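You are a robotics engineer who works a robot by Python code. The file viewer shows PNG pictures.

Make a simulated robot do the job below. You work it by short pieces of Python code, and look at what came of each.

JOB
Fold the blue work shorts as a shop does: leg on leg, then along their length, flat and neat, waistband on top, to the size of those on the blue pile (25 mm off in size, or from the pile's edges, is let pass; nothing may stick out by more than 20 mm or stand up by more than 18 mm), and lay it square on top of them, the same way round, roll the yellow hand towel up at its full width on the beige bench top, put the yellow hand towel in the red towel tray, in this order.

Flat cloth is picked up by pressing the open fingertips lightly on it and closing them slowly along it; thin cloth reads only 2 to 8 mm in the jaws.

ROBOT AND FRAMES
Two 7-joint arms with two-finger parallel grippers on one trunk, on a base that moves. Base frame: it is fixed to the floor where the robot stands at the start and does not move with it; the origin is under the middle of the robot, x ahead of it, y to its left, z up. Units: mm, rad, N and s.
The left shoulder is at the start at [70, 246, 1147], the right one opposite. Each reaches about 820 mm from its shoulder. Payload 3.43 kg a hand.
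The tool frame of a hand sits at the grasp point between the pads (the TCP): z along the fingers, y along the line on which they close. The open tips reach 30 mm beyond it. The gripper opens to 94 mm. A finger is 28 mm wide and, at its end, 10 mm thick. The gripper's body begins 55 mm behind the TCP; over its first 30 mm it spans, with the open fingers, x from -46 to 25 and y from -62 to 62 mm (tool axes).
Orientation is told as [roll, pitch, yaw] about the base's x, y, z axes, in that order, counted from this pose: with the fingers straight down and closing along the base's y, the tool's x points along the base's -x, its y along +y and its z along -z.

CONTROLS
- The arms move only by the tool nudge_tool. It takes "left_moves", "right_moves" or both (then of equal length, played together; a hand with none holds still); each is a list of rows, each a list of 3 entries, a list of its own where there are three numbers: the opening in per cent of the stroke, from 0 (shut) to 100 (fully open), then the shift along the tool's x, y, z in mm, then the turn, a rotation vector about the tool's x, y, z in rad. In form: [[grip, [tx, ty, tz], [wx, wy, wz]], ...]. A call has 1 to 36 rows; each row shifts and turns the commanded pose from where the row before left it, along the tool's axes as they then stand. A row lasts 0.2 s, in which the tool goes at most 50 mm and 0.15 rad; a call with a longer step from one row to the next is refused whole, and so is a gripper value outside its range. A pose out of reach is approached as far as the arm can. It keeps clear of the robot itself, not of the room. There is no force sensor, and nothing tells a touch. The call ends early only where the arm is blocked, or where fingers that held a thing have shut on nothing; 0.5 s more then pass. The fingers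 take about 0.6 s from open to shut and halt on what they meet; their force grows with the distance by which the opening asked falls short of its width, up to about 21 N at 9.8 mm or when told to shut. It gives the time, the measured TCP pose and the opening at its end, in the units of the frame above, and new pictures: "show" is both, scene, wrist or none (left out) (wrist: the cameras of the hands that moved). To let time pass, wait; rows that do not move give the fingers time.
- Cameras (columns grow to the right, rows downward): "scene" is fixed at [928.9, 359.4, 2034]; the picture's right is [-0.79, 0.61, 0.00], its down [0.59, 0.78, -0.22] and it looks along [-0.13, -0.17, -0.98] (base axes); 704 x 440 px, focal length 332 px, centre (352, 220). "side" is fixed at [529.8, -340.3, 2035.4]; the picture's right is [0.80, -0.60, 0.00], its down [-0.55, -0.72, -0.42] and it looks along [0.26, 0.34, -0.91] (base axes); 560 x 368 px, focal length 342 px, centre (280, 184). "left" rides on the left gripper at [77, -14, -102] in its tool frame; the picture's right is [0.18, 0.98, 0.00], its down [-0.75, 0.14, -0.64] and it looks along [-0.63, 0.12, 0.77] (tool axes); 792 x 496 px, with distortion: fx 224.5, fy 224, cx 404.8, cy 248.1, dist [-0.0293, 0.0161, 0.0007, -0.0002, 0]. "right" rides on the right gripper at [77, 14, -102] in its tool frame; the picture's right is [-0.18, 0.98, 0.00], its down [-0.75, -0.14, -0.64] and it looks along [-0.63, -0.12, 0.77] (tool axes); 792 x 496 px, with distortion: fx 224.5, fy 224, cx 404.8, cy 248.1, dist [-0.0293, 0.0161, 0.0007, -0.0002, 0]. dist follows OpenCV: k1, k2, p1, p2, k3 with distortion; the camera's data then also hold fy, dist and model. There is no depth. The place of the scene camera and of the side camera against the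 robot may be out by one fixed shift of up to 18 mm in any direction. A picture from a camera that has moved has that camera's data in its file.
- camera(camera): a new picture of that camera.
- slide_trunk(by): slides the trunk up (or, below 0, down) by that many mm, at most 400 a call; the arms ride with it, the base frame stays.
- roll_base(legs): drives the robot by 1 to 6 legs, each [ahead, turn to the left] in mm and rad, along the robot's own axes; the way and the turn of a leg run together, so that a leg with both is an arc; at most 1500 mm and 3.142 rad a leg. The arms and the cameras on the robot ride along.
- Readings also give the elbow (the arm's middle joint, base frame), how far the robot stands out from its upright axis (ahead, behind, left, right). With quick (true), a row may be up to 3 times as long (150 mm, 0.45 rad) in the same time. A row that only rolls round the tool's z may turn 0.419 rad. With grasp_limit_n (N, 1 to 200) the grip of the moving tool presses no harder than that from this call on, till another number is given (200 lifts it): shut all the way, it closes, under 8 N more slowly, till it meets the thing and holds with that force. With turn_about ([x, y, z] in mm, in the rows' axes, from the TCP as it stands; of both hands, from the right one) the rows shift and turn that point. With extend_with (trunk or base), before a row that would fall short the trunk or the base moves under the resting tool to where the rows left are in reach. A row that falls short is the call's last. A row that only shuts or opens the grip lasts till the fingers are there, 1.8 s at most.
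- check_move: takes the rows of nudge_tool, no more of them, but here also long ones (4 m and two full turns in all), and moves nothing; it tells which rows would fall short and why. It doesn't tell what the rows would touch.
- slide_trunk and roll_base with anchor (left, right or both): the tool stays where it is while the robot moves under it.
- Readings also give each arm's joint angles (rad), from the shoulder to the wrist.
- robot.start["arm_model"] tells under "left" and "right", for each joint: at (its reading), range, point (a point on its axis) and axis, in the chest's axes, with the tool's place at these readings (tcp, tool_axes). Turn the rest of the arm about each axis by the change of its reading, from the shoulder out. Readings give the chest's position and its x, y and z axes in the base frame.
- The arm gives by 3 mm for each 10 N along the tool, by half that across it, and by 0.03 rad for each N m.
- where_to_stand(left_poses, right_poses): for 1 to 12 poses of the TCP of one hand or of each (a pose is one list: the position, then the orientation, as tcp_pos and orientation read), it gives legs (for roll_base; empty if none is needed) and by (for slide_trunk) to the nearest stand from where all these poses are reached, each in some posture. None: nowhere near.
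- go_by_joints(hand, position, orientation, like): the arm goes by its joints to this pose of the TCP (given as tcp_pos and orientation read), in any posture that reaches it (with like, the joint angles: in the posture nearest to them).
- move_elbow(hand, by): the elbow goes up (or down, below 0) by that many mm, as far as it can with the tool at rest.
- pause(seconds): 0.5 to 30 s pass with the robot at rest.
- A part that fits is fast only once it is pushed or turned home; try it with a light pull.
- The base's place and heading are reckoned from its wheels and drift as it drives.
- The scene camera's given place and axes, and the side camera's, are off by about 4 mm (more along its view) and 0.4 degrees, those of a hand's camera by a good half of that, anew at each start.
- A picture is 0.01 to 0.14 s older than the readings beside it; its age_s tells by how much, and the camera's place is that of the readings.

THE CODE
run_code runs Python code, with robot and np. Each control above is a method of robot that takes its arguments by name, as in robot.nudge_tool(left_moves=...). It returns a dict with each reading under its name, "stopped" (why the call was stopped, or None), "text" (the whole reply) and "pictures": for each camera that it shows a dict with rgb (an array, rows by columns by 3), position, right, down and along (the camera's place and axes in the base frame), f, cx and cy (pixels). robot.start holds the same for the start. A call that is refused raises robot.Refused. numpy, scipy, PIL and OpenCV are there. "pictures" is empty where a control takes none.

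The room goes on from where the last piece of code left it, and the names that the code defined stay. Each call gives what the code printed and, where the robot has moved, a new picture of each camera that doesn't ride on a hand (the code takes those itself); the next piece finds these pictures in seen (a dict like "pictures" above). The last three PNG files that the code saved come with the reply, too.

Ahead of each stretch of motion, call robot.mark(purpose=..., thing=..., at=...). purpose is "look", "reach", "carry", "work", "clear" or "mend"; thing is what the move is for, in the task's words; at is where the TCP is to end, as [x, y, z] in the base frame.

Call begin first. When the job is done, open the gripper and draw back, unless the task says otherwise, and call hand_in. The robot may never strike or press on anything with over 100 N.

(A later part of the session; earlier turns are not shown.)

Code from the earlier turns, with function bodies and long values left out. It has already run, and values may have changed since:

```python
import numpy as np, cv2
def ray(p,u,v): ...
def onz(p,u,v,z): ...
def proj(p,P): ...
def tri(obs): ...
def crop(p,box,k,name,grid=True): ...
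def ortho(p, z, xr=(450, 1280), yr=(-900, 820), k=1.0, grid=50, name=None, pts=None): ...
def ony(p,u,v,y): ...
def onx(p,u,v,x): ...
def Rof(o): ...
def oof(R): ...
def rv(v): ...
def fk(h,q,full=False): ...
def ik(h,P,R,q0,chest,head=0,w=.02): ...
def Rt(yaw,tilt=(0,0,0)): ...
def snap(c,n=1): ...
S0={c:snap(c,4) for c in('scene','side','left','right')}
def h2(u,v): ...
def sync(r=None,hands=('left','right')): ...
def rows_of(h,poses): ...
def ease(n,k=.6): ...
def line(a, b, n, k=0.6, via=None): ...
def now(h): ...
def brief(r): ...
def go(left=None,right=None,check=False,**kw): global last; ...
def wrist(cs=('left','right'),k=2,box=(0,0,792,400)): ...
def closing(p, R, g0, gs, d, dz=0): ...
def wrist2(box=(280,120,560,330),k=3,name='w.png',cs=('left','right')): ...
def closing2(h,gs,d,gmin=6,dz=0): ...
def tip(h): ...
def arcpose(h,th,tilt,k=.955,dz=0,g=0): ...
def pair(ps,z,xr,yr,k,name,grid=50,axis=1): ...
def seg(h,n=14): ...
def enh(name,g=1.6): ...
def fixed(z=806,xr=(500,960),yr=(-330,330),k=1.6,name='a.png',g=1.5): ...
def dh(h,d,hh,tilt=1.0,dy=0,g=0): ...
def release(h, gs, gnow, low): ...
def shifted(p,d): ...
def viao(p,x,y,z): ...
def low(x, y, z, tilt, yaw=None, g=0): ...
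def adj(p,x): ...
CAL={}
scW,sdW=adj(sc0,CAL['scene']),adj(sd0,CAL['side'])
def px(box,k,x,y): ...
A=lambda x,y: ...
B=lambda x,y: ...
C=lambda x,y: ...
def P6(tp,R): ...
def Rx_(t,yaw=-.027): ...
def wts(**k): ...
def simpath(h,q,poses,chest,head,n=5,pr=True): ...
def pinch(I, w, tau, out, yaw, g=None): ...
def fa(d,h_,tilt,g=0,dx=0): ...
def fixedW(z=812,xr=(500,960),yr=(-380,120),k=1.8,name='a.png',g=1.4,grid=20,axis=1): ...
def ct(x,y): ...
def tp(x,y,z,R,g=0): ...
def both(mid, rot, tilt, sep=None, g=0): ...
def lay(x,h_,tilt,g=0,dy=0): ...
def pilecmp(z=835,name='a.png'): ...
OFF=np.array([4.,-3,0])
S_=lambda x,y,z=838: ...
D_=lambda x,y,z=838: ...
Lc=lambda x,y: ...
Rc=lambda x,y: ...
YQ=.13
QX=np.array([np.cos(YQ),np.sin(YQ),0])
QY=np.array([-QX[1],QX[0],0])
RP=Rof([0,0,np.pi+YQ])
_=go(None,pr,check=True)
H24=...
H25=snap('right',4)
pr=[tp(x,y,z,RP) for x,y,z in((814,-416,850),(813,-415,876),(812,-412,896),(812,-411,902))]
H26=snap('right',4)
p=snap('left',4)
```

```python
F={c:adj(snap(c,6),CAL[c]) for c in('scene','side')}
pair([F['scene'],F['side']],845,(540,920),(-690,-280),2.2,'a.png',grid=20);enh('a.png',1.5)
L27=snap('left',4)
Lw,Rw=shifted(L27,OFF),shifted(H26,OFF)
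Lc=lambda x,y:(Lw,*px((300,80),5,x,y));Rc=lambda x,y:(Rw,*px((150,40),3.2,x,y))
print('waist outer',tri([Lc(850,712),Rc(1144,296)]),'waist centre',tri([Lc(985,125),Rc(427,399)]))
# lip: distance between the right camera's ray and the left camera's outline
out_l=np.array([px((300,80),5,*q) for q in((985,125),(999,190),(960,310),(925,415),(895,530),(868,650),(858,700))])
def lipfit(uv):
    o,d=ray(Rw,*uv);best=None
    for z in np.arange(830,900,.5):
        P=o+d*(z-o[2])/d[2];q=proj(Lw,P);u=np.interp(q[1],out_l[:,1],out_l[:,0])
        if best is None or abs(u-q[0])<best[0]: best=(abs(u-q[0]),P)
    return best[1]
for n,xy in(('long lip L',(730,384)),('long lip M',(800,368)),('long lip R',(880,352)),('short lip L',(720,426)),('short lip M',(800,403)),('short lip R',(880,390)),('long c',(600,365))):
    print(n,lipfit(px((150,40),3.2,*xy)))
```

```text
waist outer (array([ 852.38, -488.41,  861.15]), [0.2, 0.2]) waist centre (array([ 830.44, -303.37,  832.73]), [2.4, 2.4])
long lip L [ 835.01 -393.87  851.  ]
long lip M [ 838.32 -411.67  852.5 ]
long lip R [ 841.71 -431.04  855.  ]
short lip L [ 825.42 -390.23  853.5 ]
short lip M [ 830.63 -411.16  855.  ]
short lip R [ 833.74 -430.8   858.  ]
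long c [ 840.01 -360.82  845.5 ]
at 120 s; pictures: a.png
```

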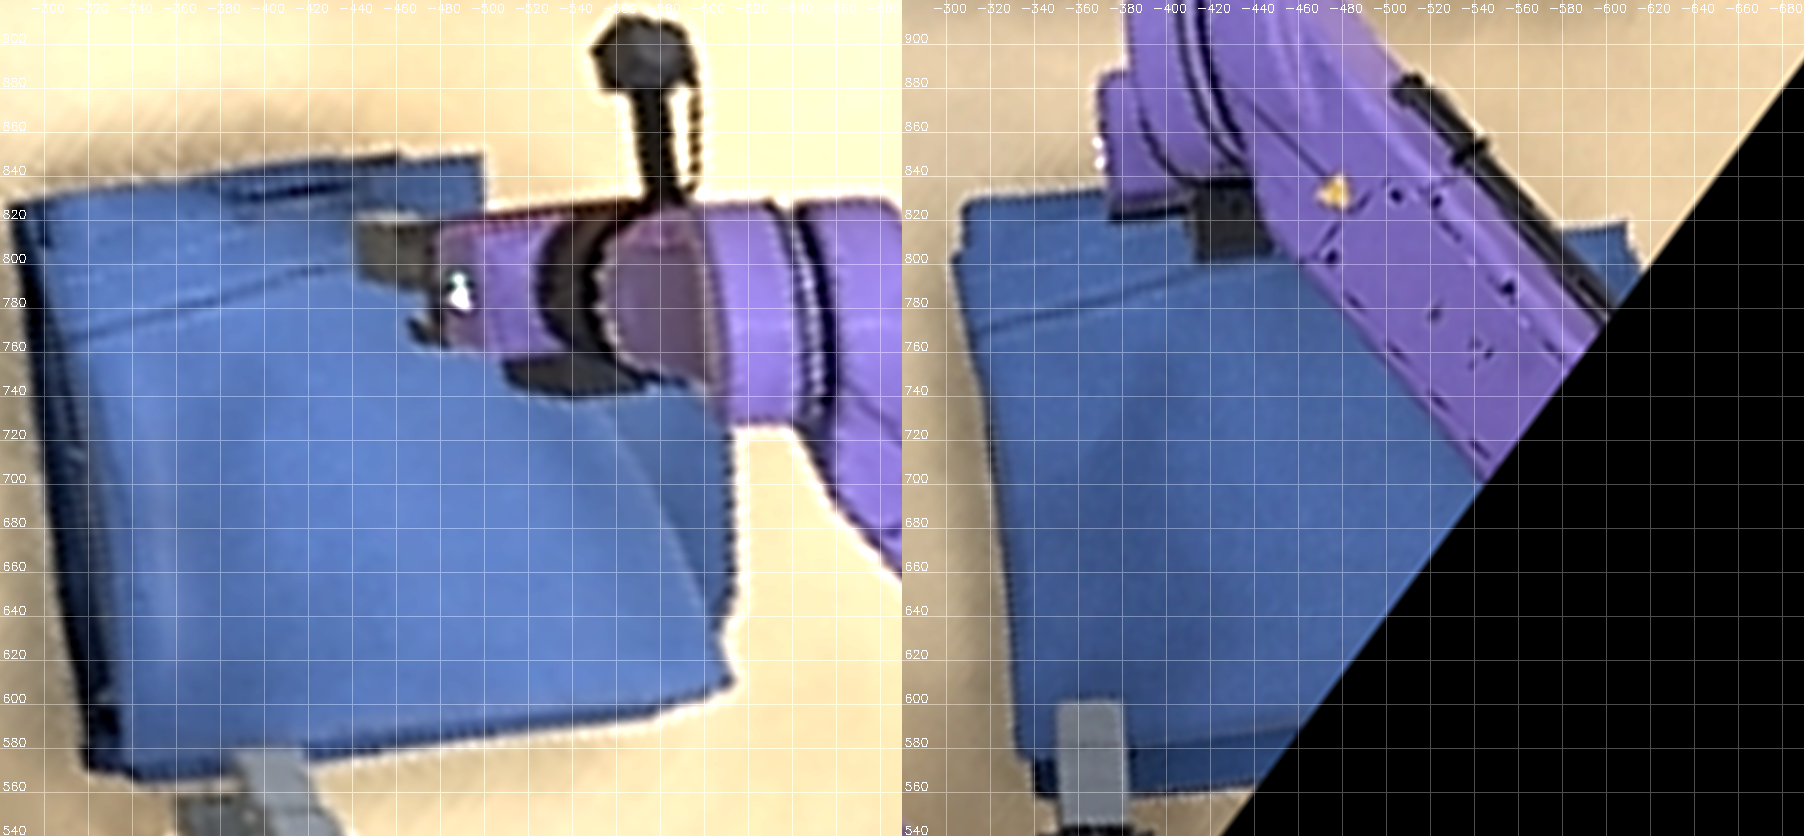

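```python
def heel(x,y,z,t,g):
    # pose from the rear bottom edge of the fingertips; t tilts the fingers forward
    R=rv(-t*QY)@RP;c=np.array([x,y,z],float)+14*R[:,0]
    return (c-30*R[:,2],R,g)
G=22
pr=line(now('right'),heel(803,-410,862,.55,G),5,k=.4)
pr+=[heel(x,-409+(x-812)*.13,z,t,G) for x,z,t in((806,850,.55),(811,841,.55),(812,837.5,.48),(812,837,.36),(812,836.5,.24),(812,835.5,.12),(812,833,.0),(812,831,0),(812,831,0),(812,831,0),(812,831,0))]
pr2=[heel(812,-409,850,0,G),heel(814,-422,872,.08,14),heel(816,-450,880,.16,8),heel(817,-470,872,.2,4),heel(819,-474,856,.2,4),heel(820,-474,842,.14,4),heel(820,-474,834,.04,4),heel(820,-474,831,0,4),heel(820,-474,831,0,4),heel(820,-474,831,0,4)]
pr3=[heel(819,-474,848,0,4),heel(812,-466,878,.03,4),heel(800,-450,898,.05,4),heel(796,-444,902,.05,4)]
_=go(None,pr+pr2+pr3,check=True)
if 'every row' in _['text']:
    robot.mark(purpose="mend",thing="blue work shorts",at=[826,-409,866])
    r=go(None,pr);p=snap('right',2);crop(p,(150,40,680,300),3,'a.png');enh('a.png',1.4)
    r=go(None,pr2)
    r=go(None,pr3)
    H28=snap('right',6);crop(H28,(150,40,650,300),3.2,'right.png');enh('right.png',1.4)
    L28=snap('left',6);crop(L28,(300,80,540,290),5,'left.png');enh('left.png',1.4)
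```

```text
right_moves 30 max step 32.4 0.134
every row is in reach
t 123.1 stopped None base [215.9, -326.7, -0.073]
  left [551.9, -362.6, 902.1] [0.906, -0.004, -1.546] w 43.2 q [1.587, -0.161, 0.827, 2.061, -1.803, -2.063, 1.731] meas-cmd [-1.32  0.3   0.43]
  right [825.6, -406.4, 868.1] [0.009, 0.002, -3.014] w 20.6 q [1.131, -0.047, 1.885, 0.6, 0.541, 1.667, -0.075] meas-cmd [-0.28  0.79  7.1 ]
t 125.3 stopped None base [215.9, -326.7, -0.075]
  left [551.4, -362.4, 901.9] [0.906, -0.004, -1.546] w 43.2 q [1.585, -0.161, 0.826, 2.061, -1.805, -2.063, 1.733] meas-cmd [-1.82  0.5   0.23]
  right [834.2, -471.7, 869.7] [0.0, 0.002, -3.014] w 2.9 q [1.121, 0.112, 1.904, 0.7, 0.569, 1.677, -0.15] meas-cmd [0.32 0.49 8.7 ]
t 126.7 stopped None base [215.9, -326.7, -0.073]
  left [553.3, -362.5, 901.7] [0.904, -0.004, -1.546] w 43.2 q [1.588, -0.159, 0.829, 2.066, -1.801, -2.065, 1.731] meas-cmd [0.08 0.4  0.03]
  right [808.8, -442.3, 932.3] [0.002, 0.047, -3.013] w 2.9 q [1.15, 0.258, 1.89, 1.117, 0.504, 1.85, 0.009] meas-cmd [ 0.42  0.08 -0.36]
at 127 s; pictures: scene, side, a.png, right.png, left.png
```

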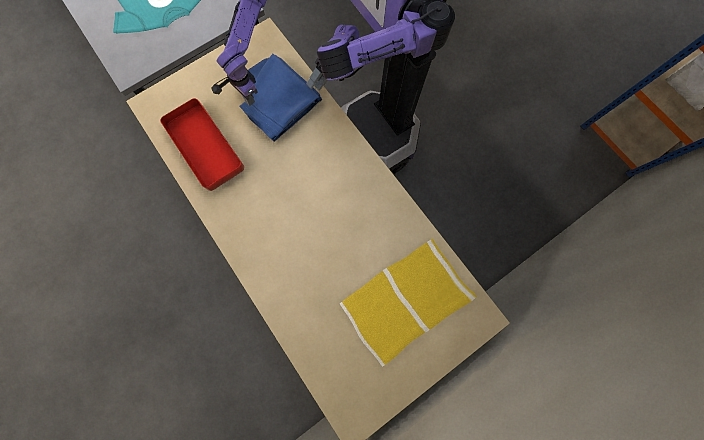

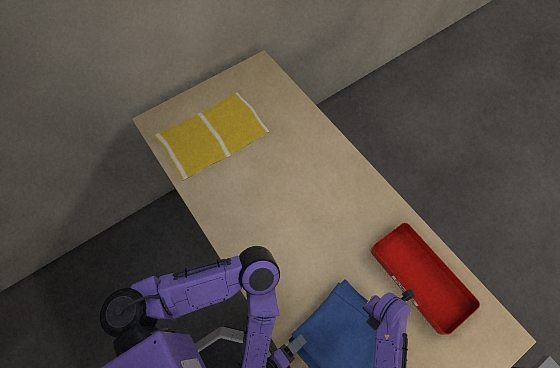

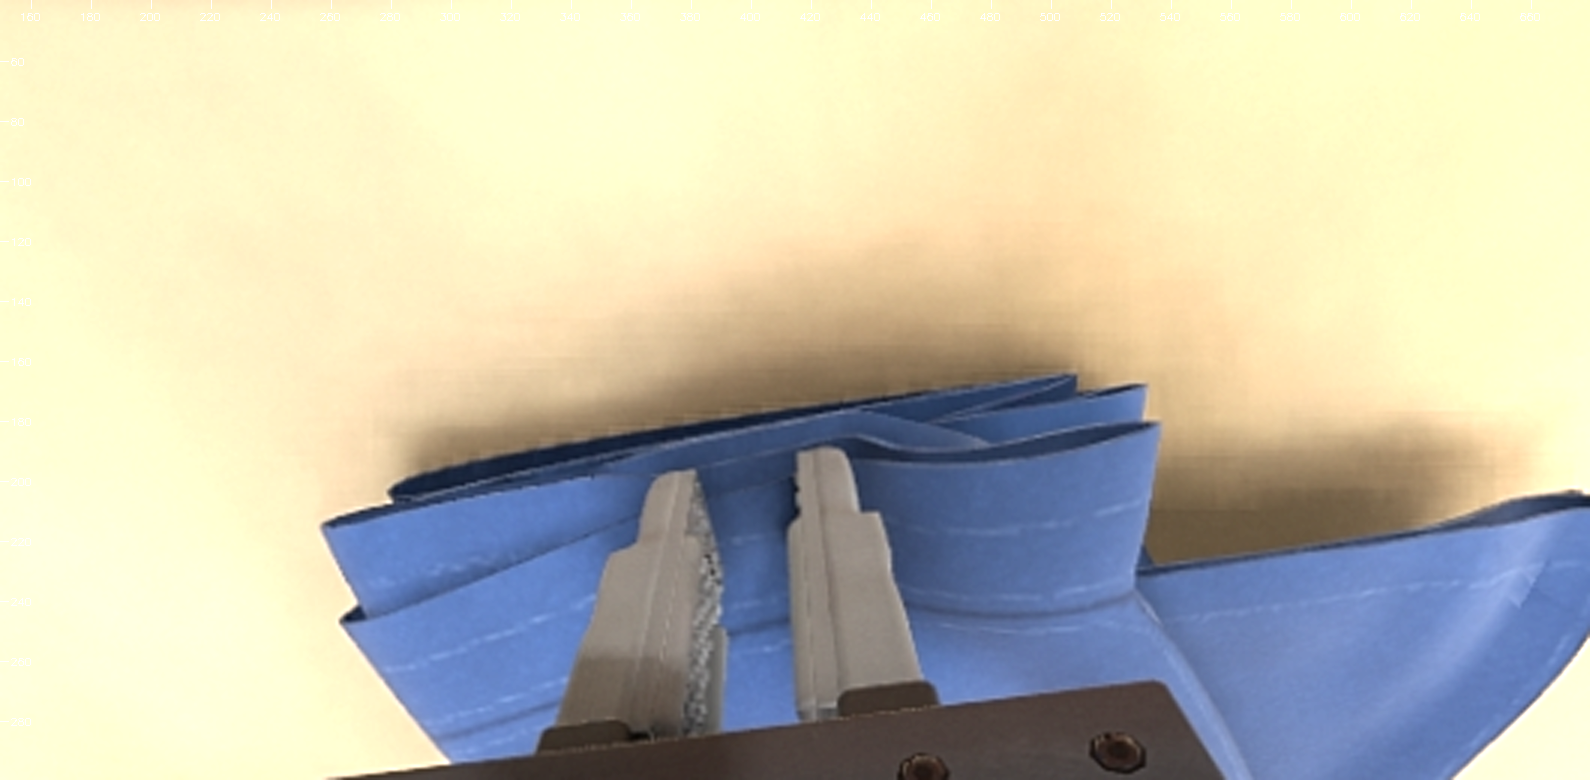

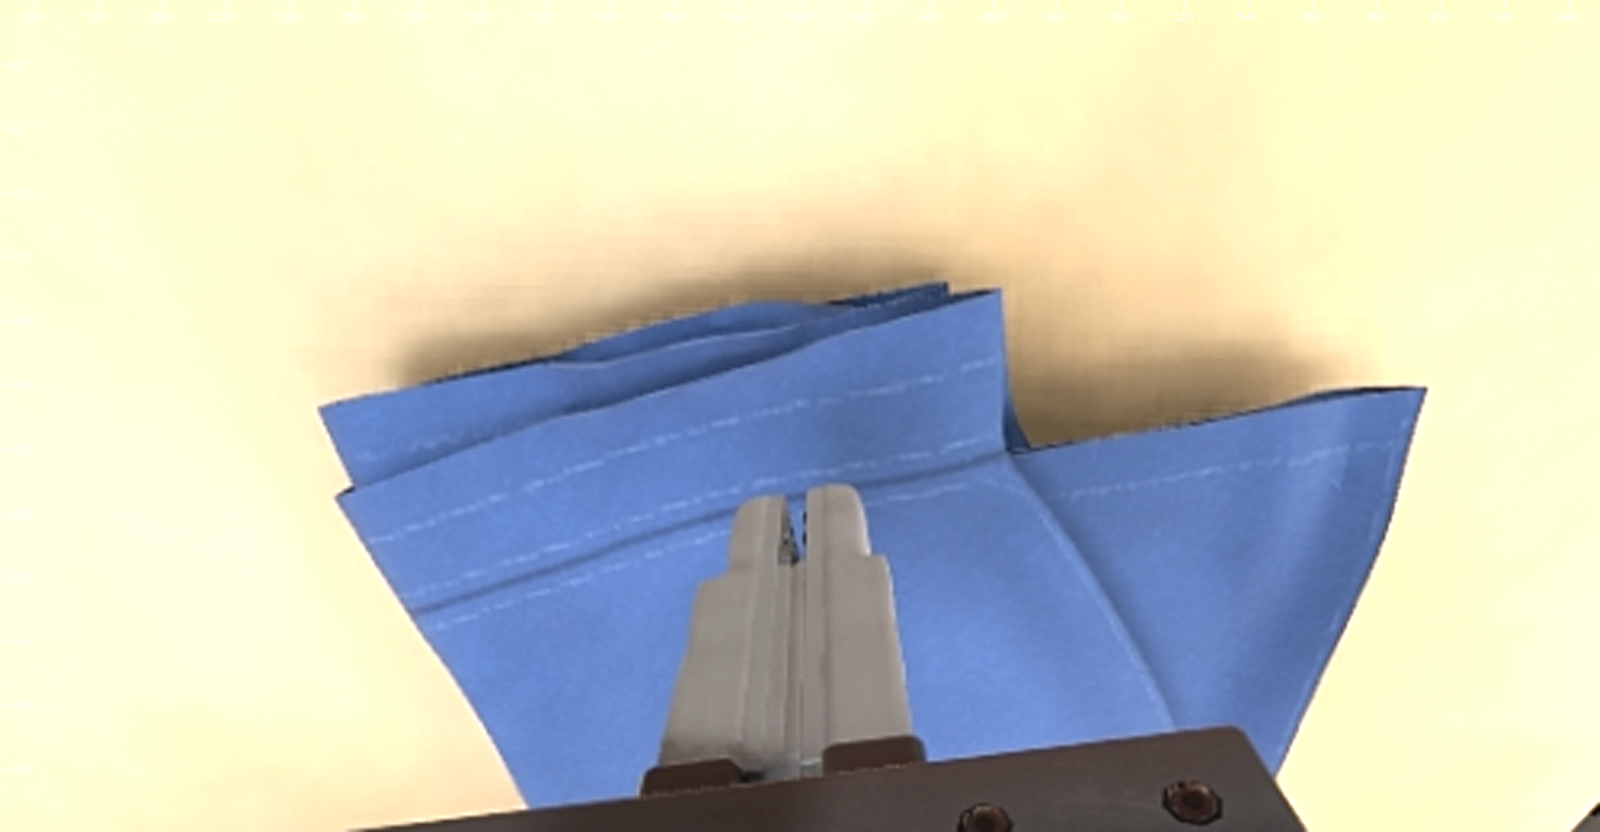

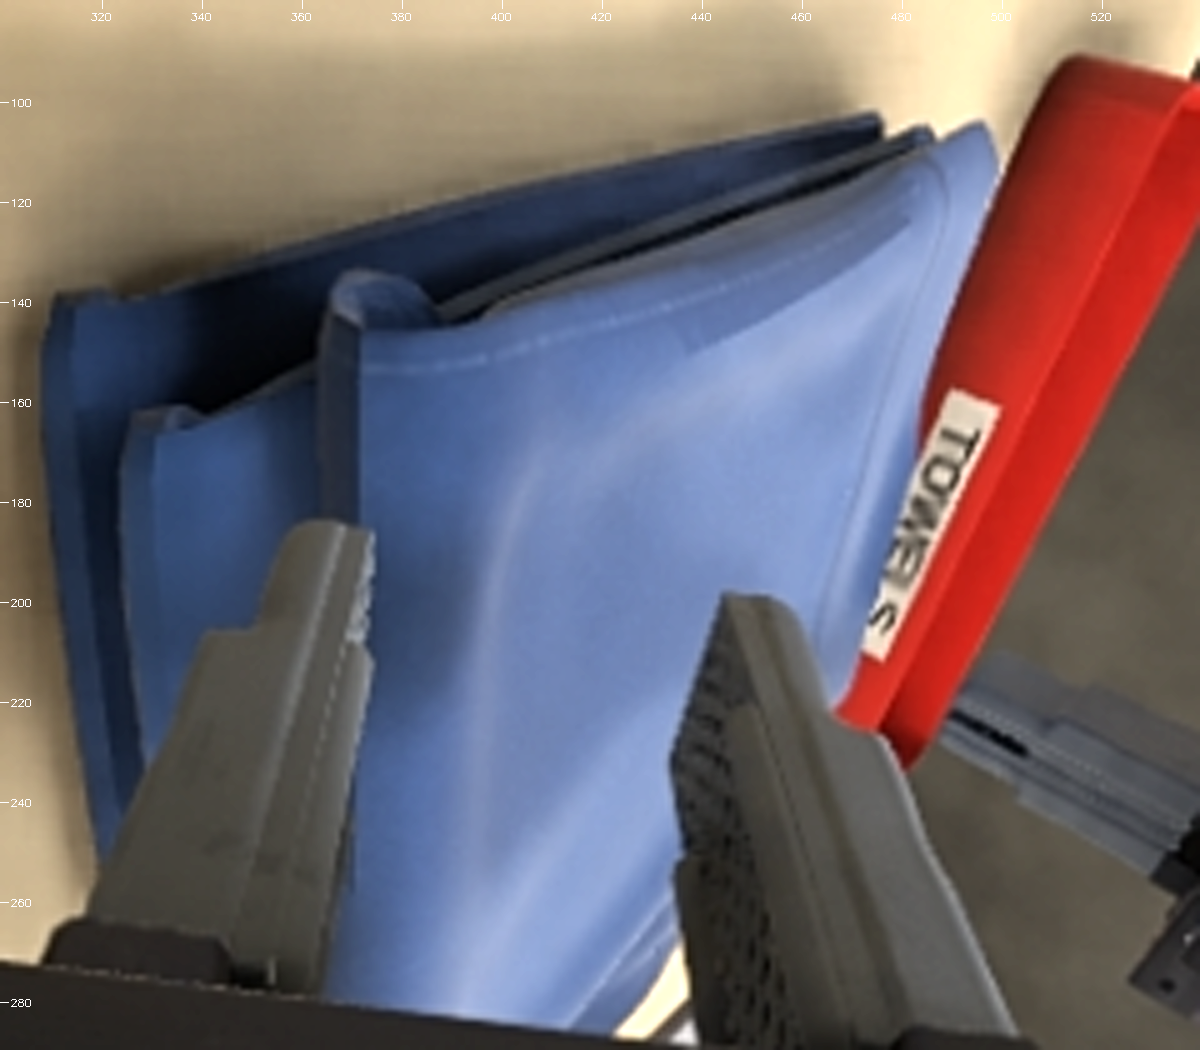

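```python
robot.mark(purpose="reach",thing="blue work shorts",at=[640,-470,935])
r=go(None,line(now('right'),tp(700,-455,908,RP,4),4,k=.6));V1=snap('right',10)
r=go(None,line(now('right'),tp(648,-478,906,RP,4),3,k=.6));V2=snap('right',10)
L29=snap('left',10)
def hp(p,s=2.2):
    g=p['rgb'].astype(np.float32).mean(2);b=cv2.GaussianBlur(g,(0,0),s);return (cv2.GaussianBlur(g,(0,0),.5)-b)/(b+8)
def sweep(ps,xr,yr,zs,k=1.,win=7,s=2.2):
    xs=np.arange(xr[1],xr[0],-1/k);ys=np.arange(yr[1],yr[0],-1/k);X,Y=np.meshgrid(xs,ys,indexing='ij')
    H=[np.clip(hp(p,s),-.03,.03) for p in ps];sc_=[]
    for z in zs:
        I=[]
        for p,h in zip(ps,H):
            uv=proj(p,np.stack([X,Y,np.full_like(X,z)],-1)).astype(np.float32);I.append(cv2.remap(h,uv[...,0],uv[...,1],cv2.INTER_LINEAR))
        B=lambda a:cv2.GaussianBlur(a,(0,0),win*k);t=0;n=0
        for i in range(len(I)):
            for j in range(i):
                t=t+B(I[i]*I[j])/np.sqrt(B(I[i]**2)*B(I[j]**2)+1e-14);n+=1
        sc_.append(t/n)
    sc_=np.array(sc_);return xs,ys,np.array(zs)[sc_.argmax(0)],sc_.max(0)
xs,ys,Z,Q=sweep([V1,V2],(560,860),(-630,-290),np.arange(815,885,1.))
print('    ',' '.join('%4d'%y for y in ys[10::20]))
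for i in range(10,len(xs),15): print('%4d'%xs[i],' '.join(('%4d'%Z[i,j] if Q[i,j]>.35 else '   .') for j in range(10,len(ys),20)))
crop(V2,(100,0,700,300),2.6,'right.png');enh('right.png',1.3)
```

```text
t 128.0 stopped None base [215.9, -326.7, -0.073]
  left [553.5, -362.3, 901.4] [0.902, -0.004, -1.546] w 43.2 q [1.588, -0.159, 0.829, 2.065, -1.801, -2.065, 1.731] meas-cmd [ 0.28  0.6  -0.27]
  right [700.6, -454.5, 937.4] [0.003, 0.004, -3.014] w 2.9 q [1.068, 0.543, 1.847, 1.674, 0.496, 1.969, 0.218] meas-cmd [ 0.6  0.5 -0.6]
t 128.9 stopped None base [215.9, -326.7, -0.073]
  left [553.1, -362.6, 901.5] [0.904, -0.004, -1.546] w 43.2 q [1.585, -0.161, 0.826, 2.061, -1.805, -2.063, 1.731] meas-cmd [-0.12  0.3  -0.17]
  right [648.0, -478.2, 935.3] [0.002, 0.005, -3.014] w 2.9 q [0.981, 0.702, 1.869, 1.915, 0.464, 1.983, 0.283] meas-cmd [ 0.  -0.2 -0.7]
     -300 -320 -340 -360 -380 -400 -420 -440 -460 -480 -500 -520 -540 -560 -580 -600 -620
 850    .    .    .    .    .    .    .    .    .    .    .    .    .    .    .    .    .
 835    .    .    .    .    .    .    .    .    .    .    .    .    .    .    .    .    .
 820    .    .    .    .    .    .    .    .    .    .    .    .    .    .    .    .    .
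 805    .    .    .    .    .    .    .    .    .    .    .    .    .    .    .    .    .
 790    .    .    .    .    .    .    .    .    .    .    .    .    .    .    .    .    .
 775    .    .    .    .    .    .    .    .    .    .    .    .    .    .    .    .    .
 760  837  848    .  846  844  844  844  844  844  845  846    .    .    .    .    .    .
 745  836  848  848  845  844  844  844  844  844  844  845  849  852  837  838  842  840
 730  842  848  849  845  844  844  844  844  844  844  845  847  851  849  837  842  836
 715  844  847  851  844  844  844  844  844  844  844  844  846  849  860  837  841  834
 700  841  847  851  844  844  844  844  844  844  844  844  845  848  852  839  841  833
 685  842  848  852  845  844  844  844    .    .  844  845  845  846  850  842  840  832
 670  841  848  853  845  844  844  844    .    .  844  845  845  846  850  850  840  834
 655  839  848  853  845  844  844    .    .    .    .  846  846  846  848  850  822  831
 640  839  846  853  846  845  844    .    .    .    .  849  850  849  849  850  823  830
 625  838  844  852  848  846    .    .    .    .    .    .  854  853  853  855  819  815
 610  837  845  852  851  850    .    .    .    .    .    .  853  855  855  854  854  851
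 595  838  846  884  852  853    .    .    .    .    .    .  850  853  853  853  851  848
 580  835  842  881  845  872    .    .    .    .  815    .    .    .    .    .    .    .
 565  831  830  839  841  863  835    .    .    .    .    .  838    .    .  857  829    .
at 129 s; pictures: scene, side, right.png
```

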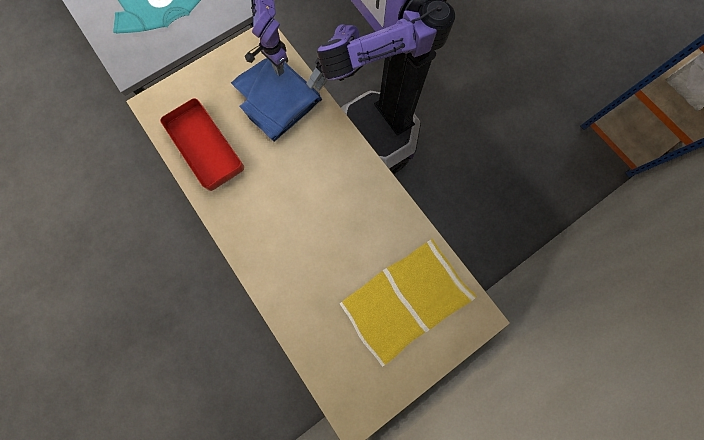

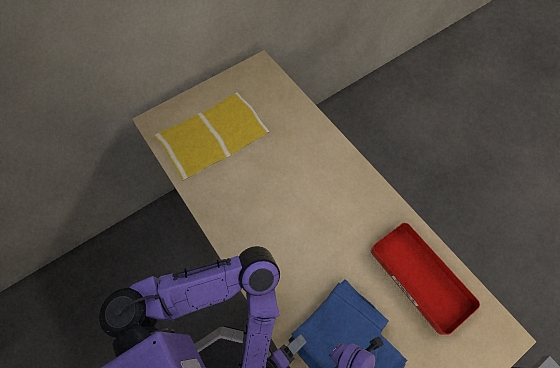

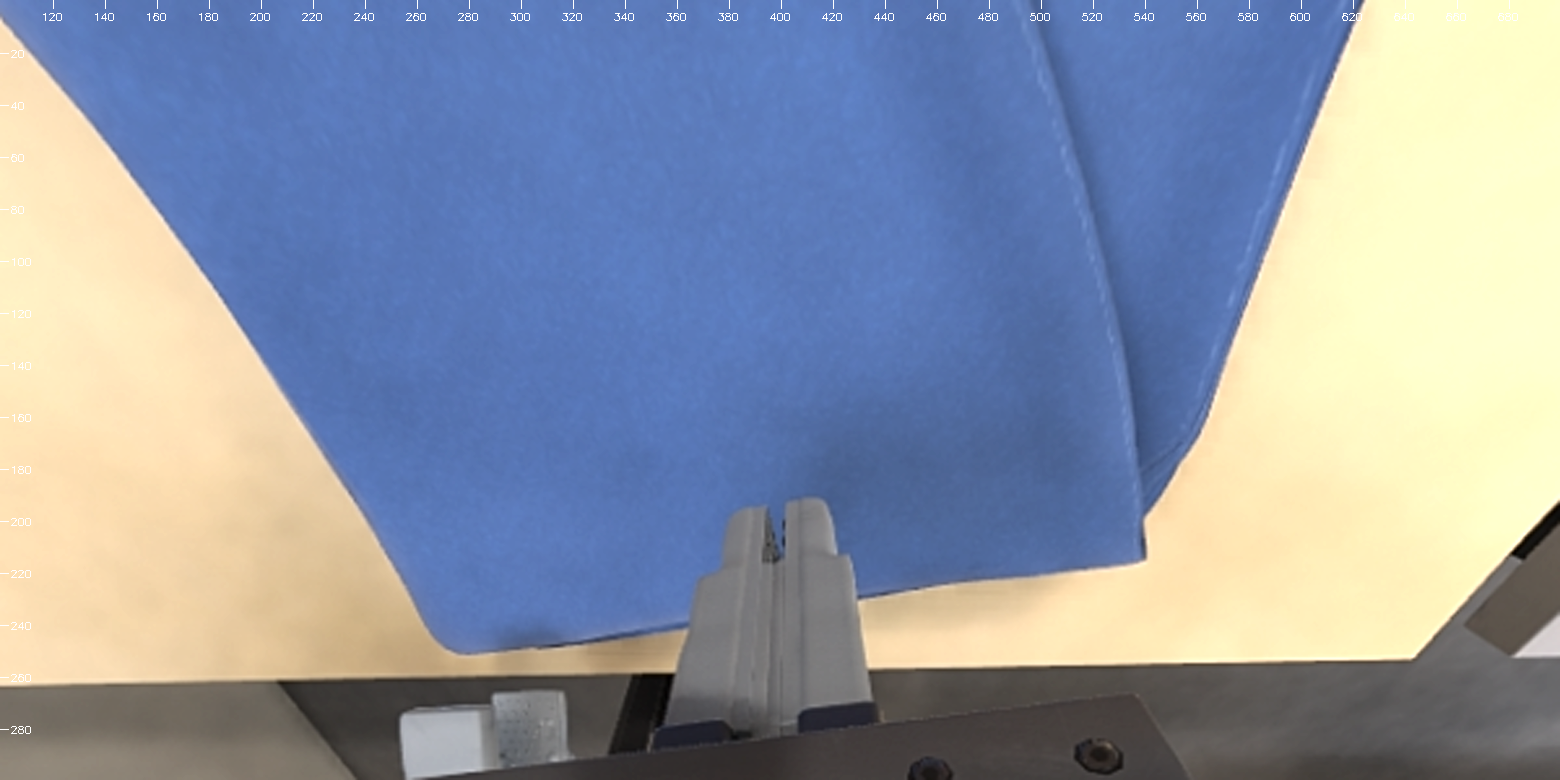

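```python
def table(xs,ys,Z,Q,dx=10,dy=15,th=.35):
    print('    ',' '.join('%4d'%y for y in ys[5::dy]))
    for i in range(3,len(xs),dx): print('%4d'%xs[i],' '.join(('%4d'%Z[i,j] if Q[i,j]>th else '   .') for j in range(5,len(ys),dy)))
table(*sweep([H28,V1],(740,870),(-630,-290),np.arange(815,885,1.),win=5),th=.3)
F={c:adj(snap(c,6),CAL[c]) for c in('scene','side')}
pair([F['scene'],F['side']],845,(540,920),(-690,-280),2.2,'a.png',grid=20);enh('a.png',1.5)
pair([V1,H28],845,(540,920),(-690,-280),2.2,'b.png',grid=20);enh('b.png',1.3)
```

```text
-295 -310 -325 -340 -355 -370 -385 -400 -415 -430 -445 -460 -475 -490 -505 -520 -535 -550 -565 -580 -595 -610 -625
 867    .    .    .    .    .    .    .    .    .    .    .    .    .    .    .    .    .    .    .    .    .    .    .
 857    .    .    .    .    .    .    .    .    .    .    .    .    .    .    .    .    .    .    .    .    .    .    .
 847    .    .    .    .    .    .    .    .    .    .    .    .    .    .    .    .    .    .    .    .    .    .    .
 837    .    .    .    .    .    .    .    .    .    .    .    .    .    .    .    .    .    .    .    .    .    .    .
 827    .    .    .    .    .    .    .    .    .    .    .    .    .    .    .    .    .    .    .    .    .    .    .
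 817  824  842  845    .    .    .    .    .    .    .    .    .    .    .    .    .    .    .    .    .    .    .    .
 807  841  842  845  846  845  845  846  847  847  848  843  852  837    .    .    .    .    .    .    .    .    .    .
 797  840  857  873  846  846  846  847  847  848  832    .  852  853  853  852  839  840  840  840  841  841  846  836
 787  844  859  876  847  847  847  847  848  848    .    .    .  851  852  852  850  840  840  840  842  862  846  835
 777  839  848  875  848  847  847  847  847    .    .    .    .  849  850  852  851  838  838  839  842  842  846  834
 767  841  858  871  848  848  847  846    .    .    .    .    .  847  848  850  852  849  838  839  841  842  846  835
 757  842  855  864  877  847  846  845    .    .    .    .    .  846  847  849  851  851  837  837  839  841  851  839
 747  842  852  864  881  846  845  844    .    .    .    .    .  845  846  847  850  851  848  837  839  842  846  839
at 129 s; pictures: a.png, b.png
```

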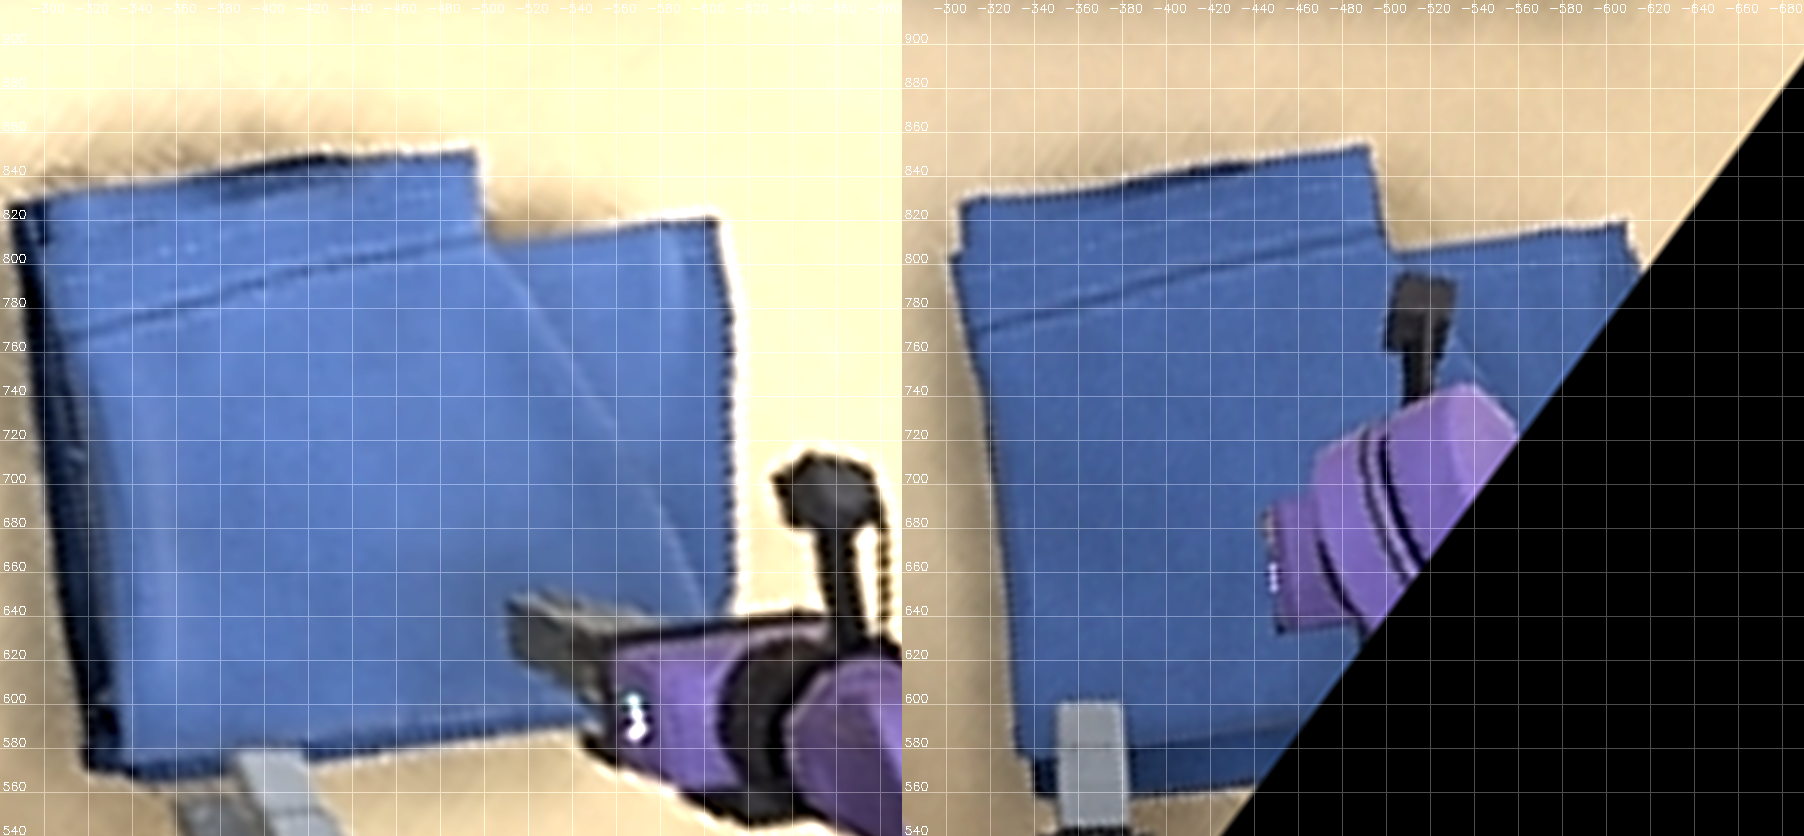

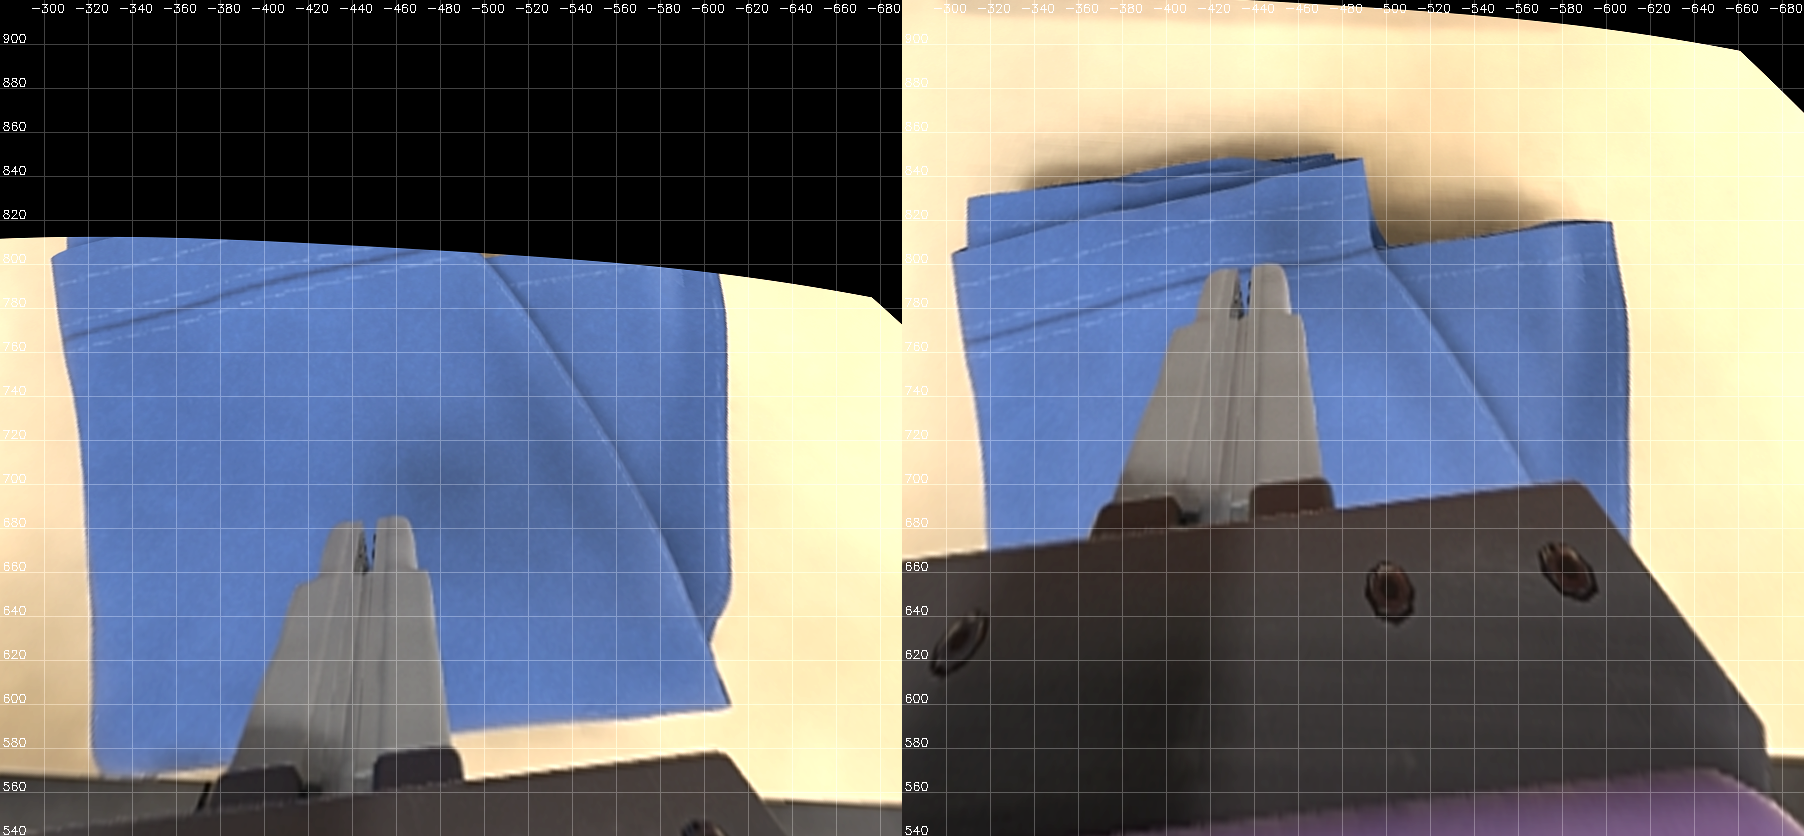

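```python
G=78
pr=line(now('right'),tp(607,-546,868,RP,G),5,k=.5)+[tp(607,-546,z,RP,G) for z in(852,843,840,840,840,855)]
pr+=[tp(604,-522,876,RP,G),tp(599,-478,884,RP,G),tp(594,-432,882,RP,G),tp(591,-398,872,RP,G)]+[tp(590,-390,z,RP,G) for z in(856,845,840,840,840,856,884,906)]
Ltrav=tp(600,-130,930,Rt(-np.pi/2-.073,(0,-.45,0)),50)
pl=line(now('left'),Ltrav,10,via=[[535,-300,950]],k=.6);pl+=[pl[-1]]*(len(pr)-10)
_=go(pl,pr,check=True)
if 'every row' in _['text']:
    robot.mark(purpose="work",thing="blue work shorts",at=[590,-390,872])
    r=go(pl,pr)
    V3=snap('right',10)
    F={c:adj(snap(c,6),CAL[c]) for c in('scene','side')}
    pair([F['scene'],V3],845,(540,920),(-690,-280),2.2,'a.png',grid=20);enh('a.png',1.4)
```

```text
left_moves 23 max step 35.1 0.061
right_moves 23 max step 46.3 0.0
left hand would fall short: row 7, 8, 9, 10 (row 7: joint 4 at its end (1 is at the shoulder); short by 28.0 mm and 0.052 rad; the last pose is in reach with the trunk moved by -300.0 mm; with extend_with the robot looks for a place from which the rows are in reach)
at 129 s; pictures: scene, side
```

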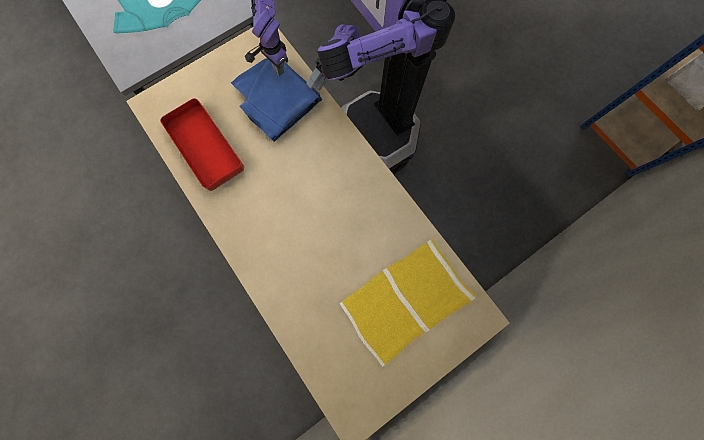

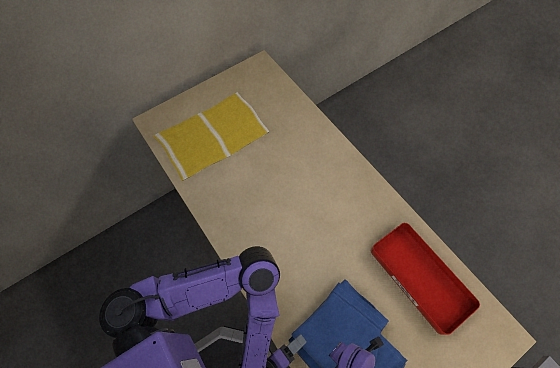

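```python
Ltrav=tp(680,-170,915,Rt(-np.pi/2-.073,(0,-.3,0)),50)
pl=line(now('left'),Ltrav,10,via=[[560,-250,915]],k=.6);pl+=[pl[-1]]*(len(pr)-10)
_=go(pl,pr,check=True)
if 'every row' in _['text']:
    robot.mark(purpose="work",thing="blue work shorts",at=[590,-390,872])
    r=go(pl,pr)
    V3=snap('right',10)
    F={c:adj(snap(c,6),CAL[c]) for c in('scene','side')}
    pair([F['scene'],V3],845,(540,920),(-690,-280),2.2,'a.png',grid=20);enh('a.png',1.4)
```

```text
left_moves 23 max step 31.1 0.081
right_moves 23 max step 46.3 0.0
every row is in reach
t 134.1 stopped None base [215.9, -326.7, -0.073]
  left [671.2, -169.7, 943.8] [0.302, 0.023, -1.641] w 46.3 q [2.1, 0.696, 0.602, 2.18, -1.696, -0.969, 0.23] meas-cmd [0.07 0.3  0.14]
  right [590.2, -389.7, 935.0] [0.002, 0.002, -3.012] w 73.2 q [0.96, 0.499, 1.791, 1.99, 0.33, 2.094, 0.483] meas-cmd [ 0.2  0.3 -1. ]
at 134 s; pictures: scene, side, a.png
```

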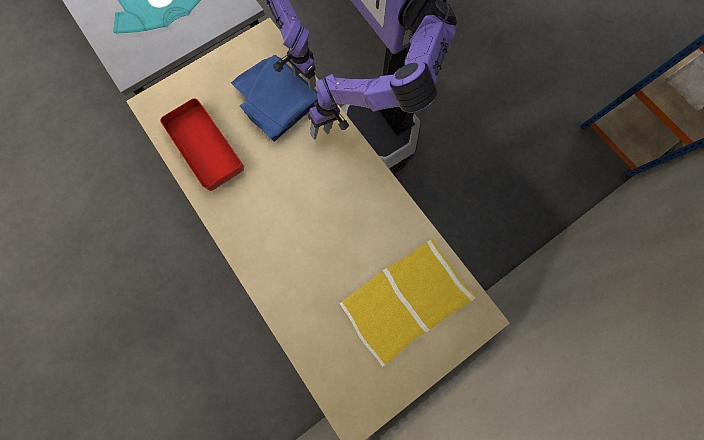

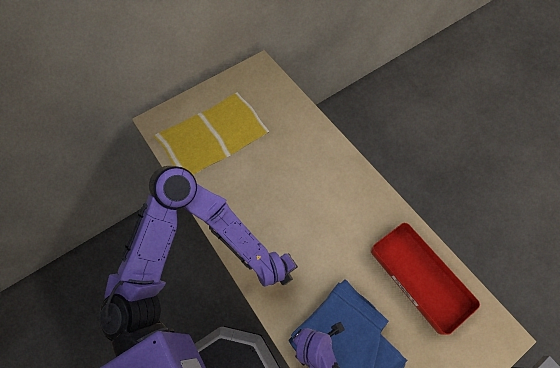

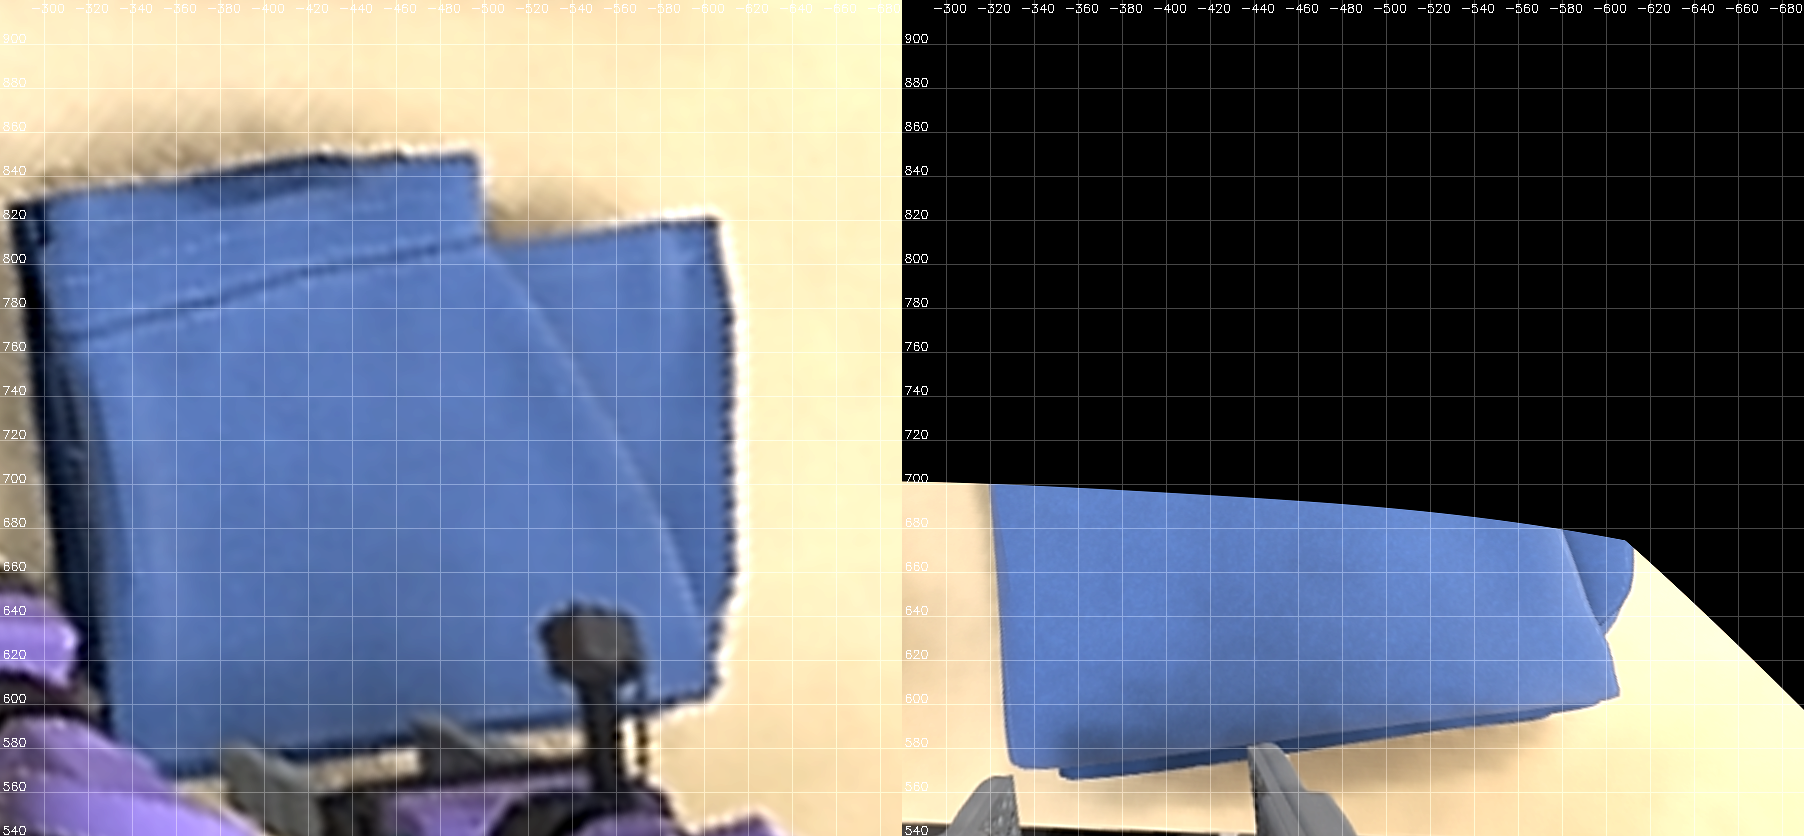

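```python
for uv in((487,288),(560,232),(636,173),(300,436),(322,419)): print('scene floor/wall',onz(scW,*uv,0))
for uv in((318,104),(400,54),(490,2),(174,190),(100,233),(40,268)): print('side floor/wall',onz(sdW,*uv,0))
print('table corners',onz(scW,510,323,800),onz(sdW,264.5,50.5,800),onz(scW,270,17.5,800),onz(scW,126.5,101,800))
print('leg foot',onz(S0['left'],*h2(975,292),0),onz(S0['right'],*h2(1175,215),0))
print('rack',onz(scW,583,127,0),onz(scW,630,173,0))
ortho(scW,0,xr=(-1200,1800),yr=(-900,1300),k=.45,grid=200,name='a.png');enh('a.png',1.6)
pair([scW,sdW],850,(930,1200),(-700,-250),2,'b.png',grid=20);enh('b.png',1.2)
```

```text
scene floor/wall [270.21 831.11   0.  ]
scene floor/wall [-323.62  851.92    0.  ]
scene floor/wall [-992.68  871.96    0.  ]
scene floor/wall [1631.48  802.29    0.  ]
scene floor/wall [1484.57  807.1     0.  ]
side floor/wall [1721.67  782.64    0.  ]
side floor/wall [2564.16  769.8     0.  ]
side floor/wall [3635.08  729.05    0.  ]
side floor/wall [523.19 812.34   0.  ]
side floor/wall [ 12.69 832.19   0.  ]
side floor/wall [-362.14  845.99    0.  ]
table corners [545.88 789.18 800.  ] [1253.94  753.73  800.  ] [ 502.27 -806.95  800.  ] [1209.78 -829.71  800.  ]
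leg foot [573.37 733.04   0.  ] [581.03 725.79   0.  ]
rack [-954.49  433.68    0.  ] [-961.72  848.4     0.  ]
at 134 s; pictures: a.png, b.png
```

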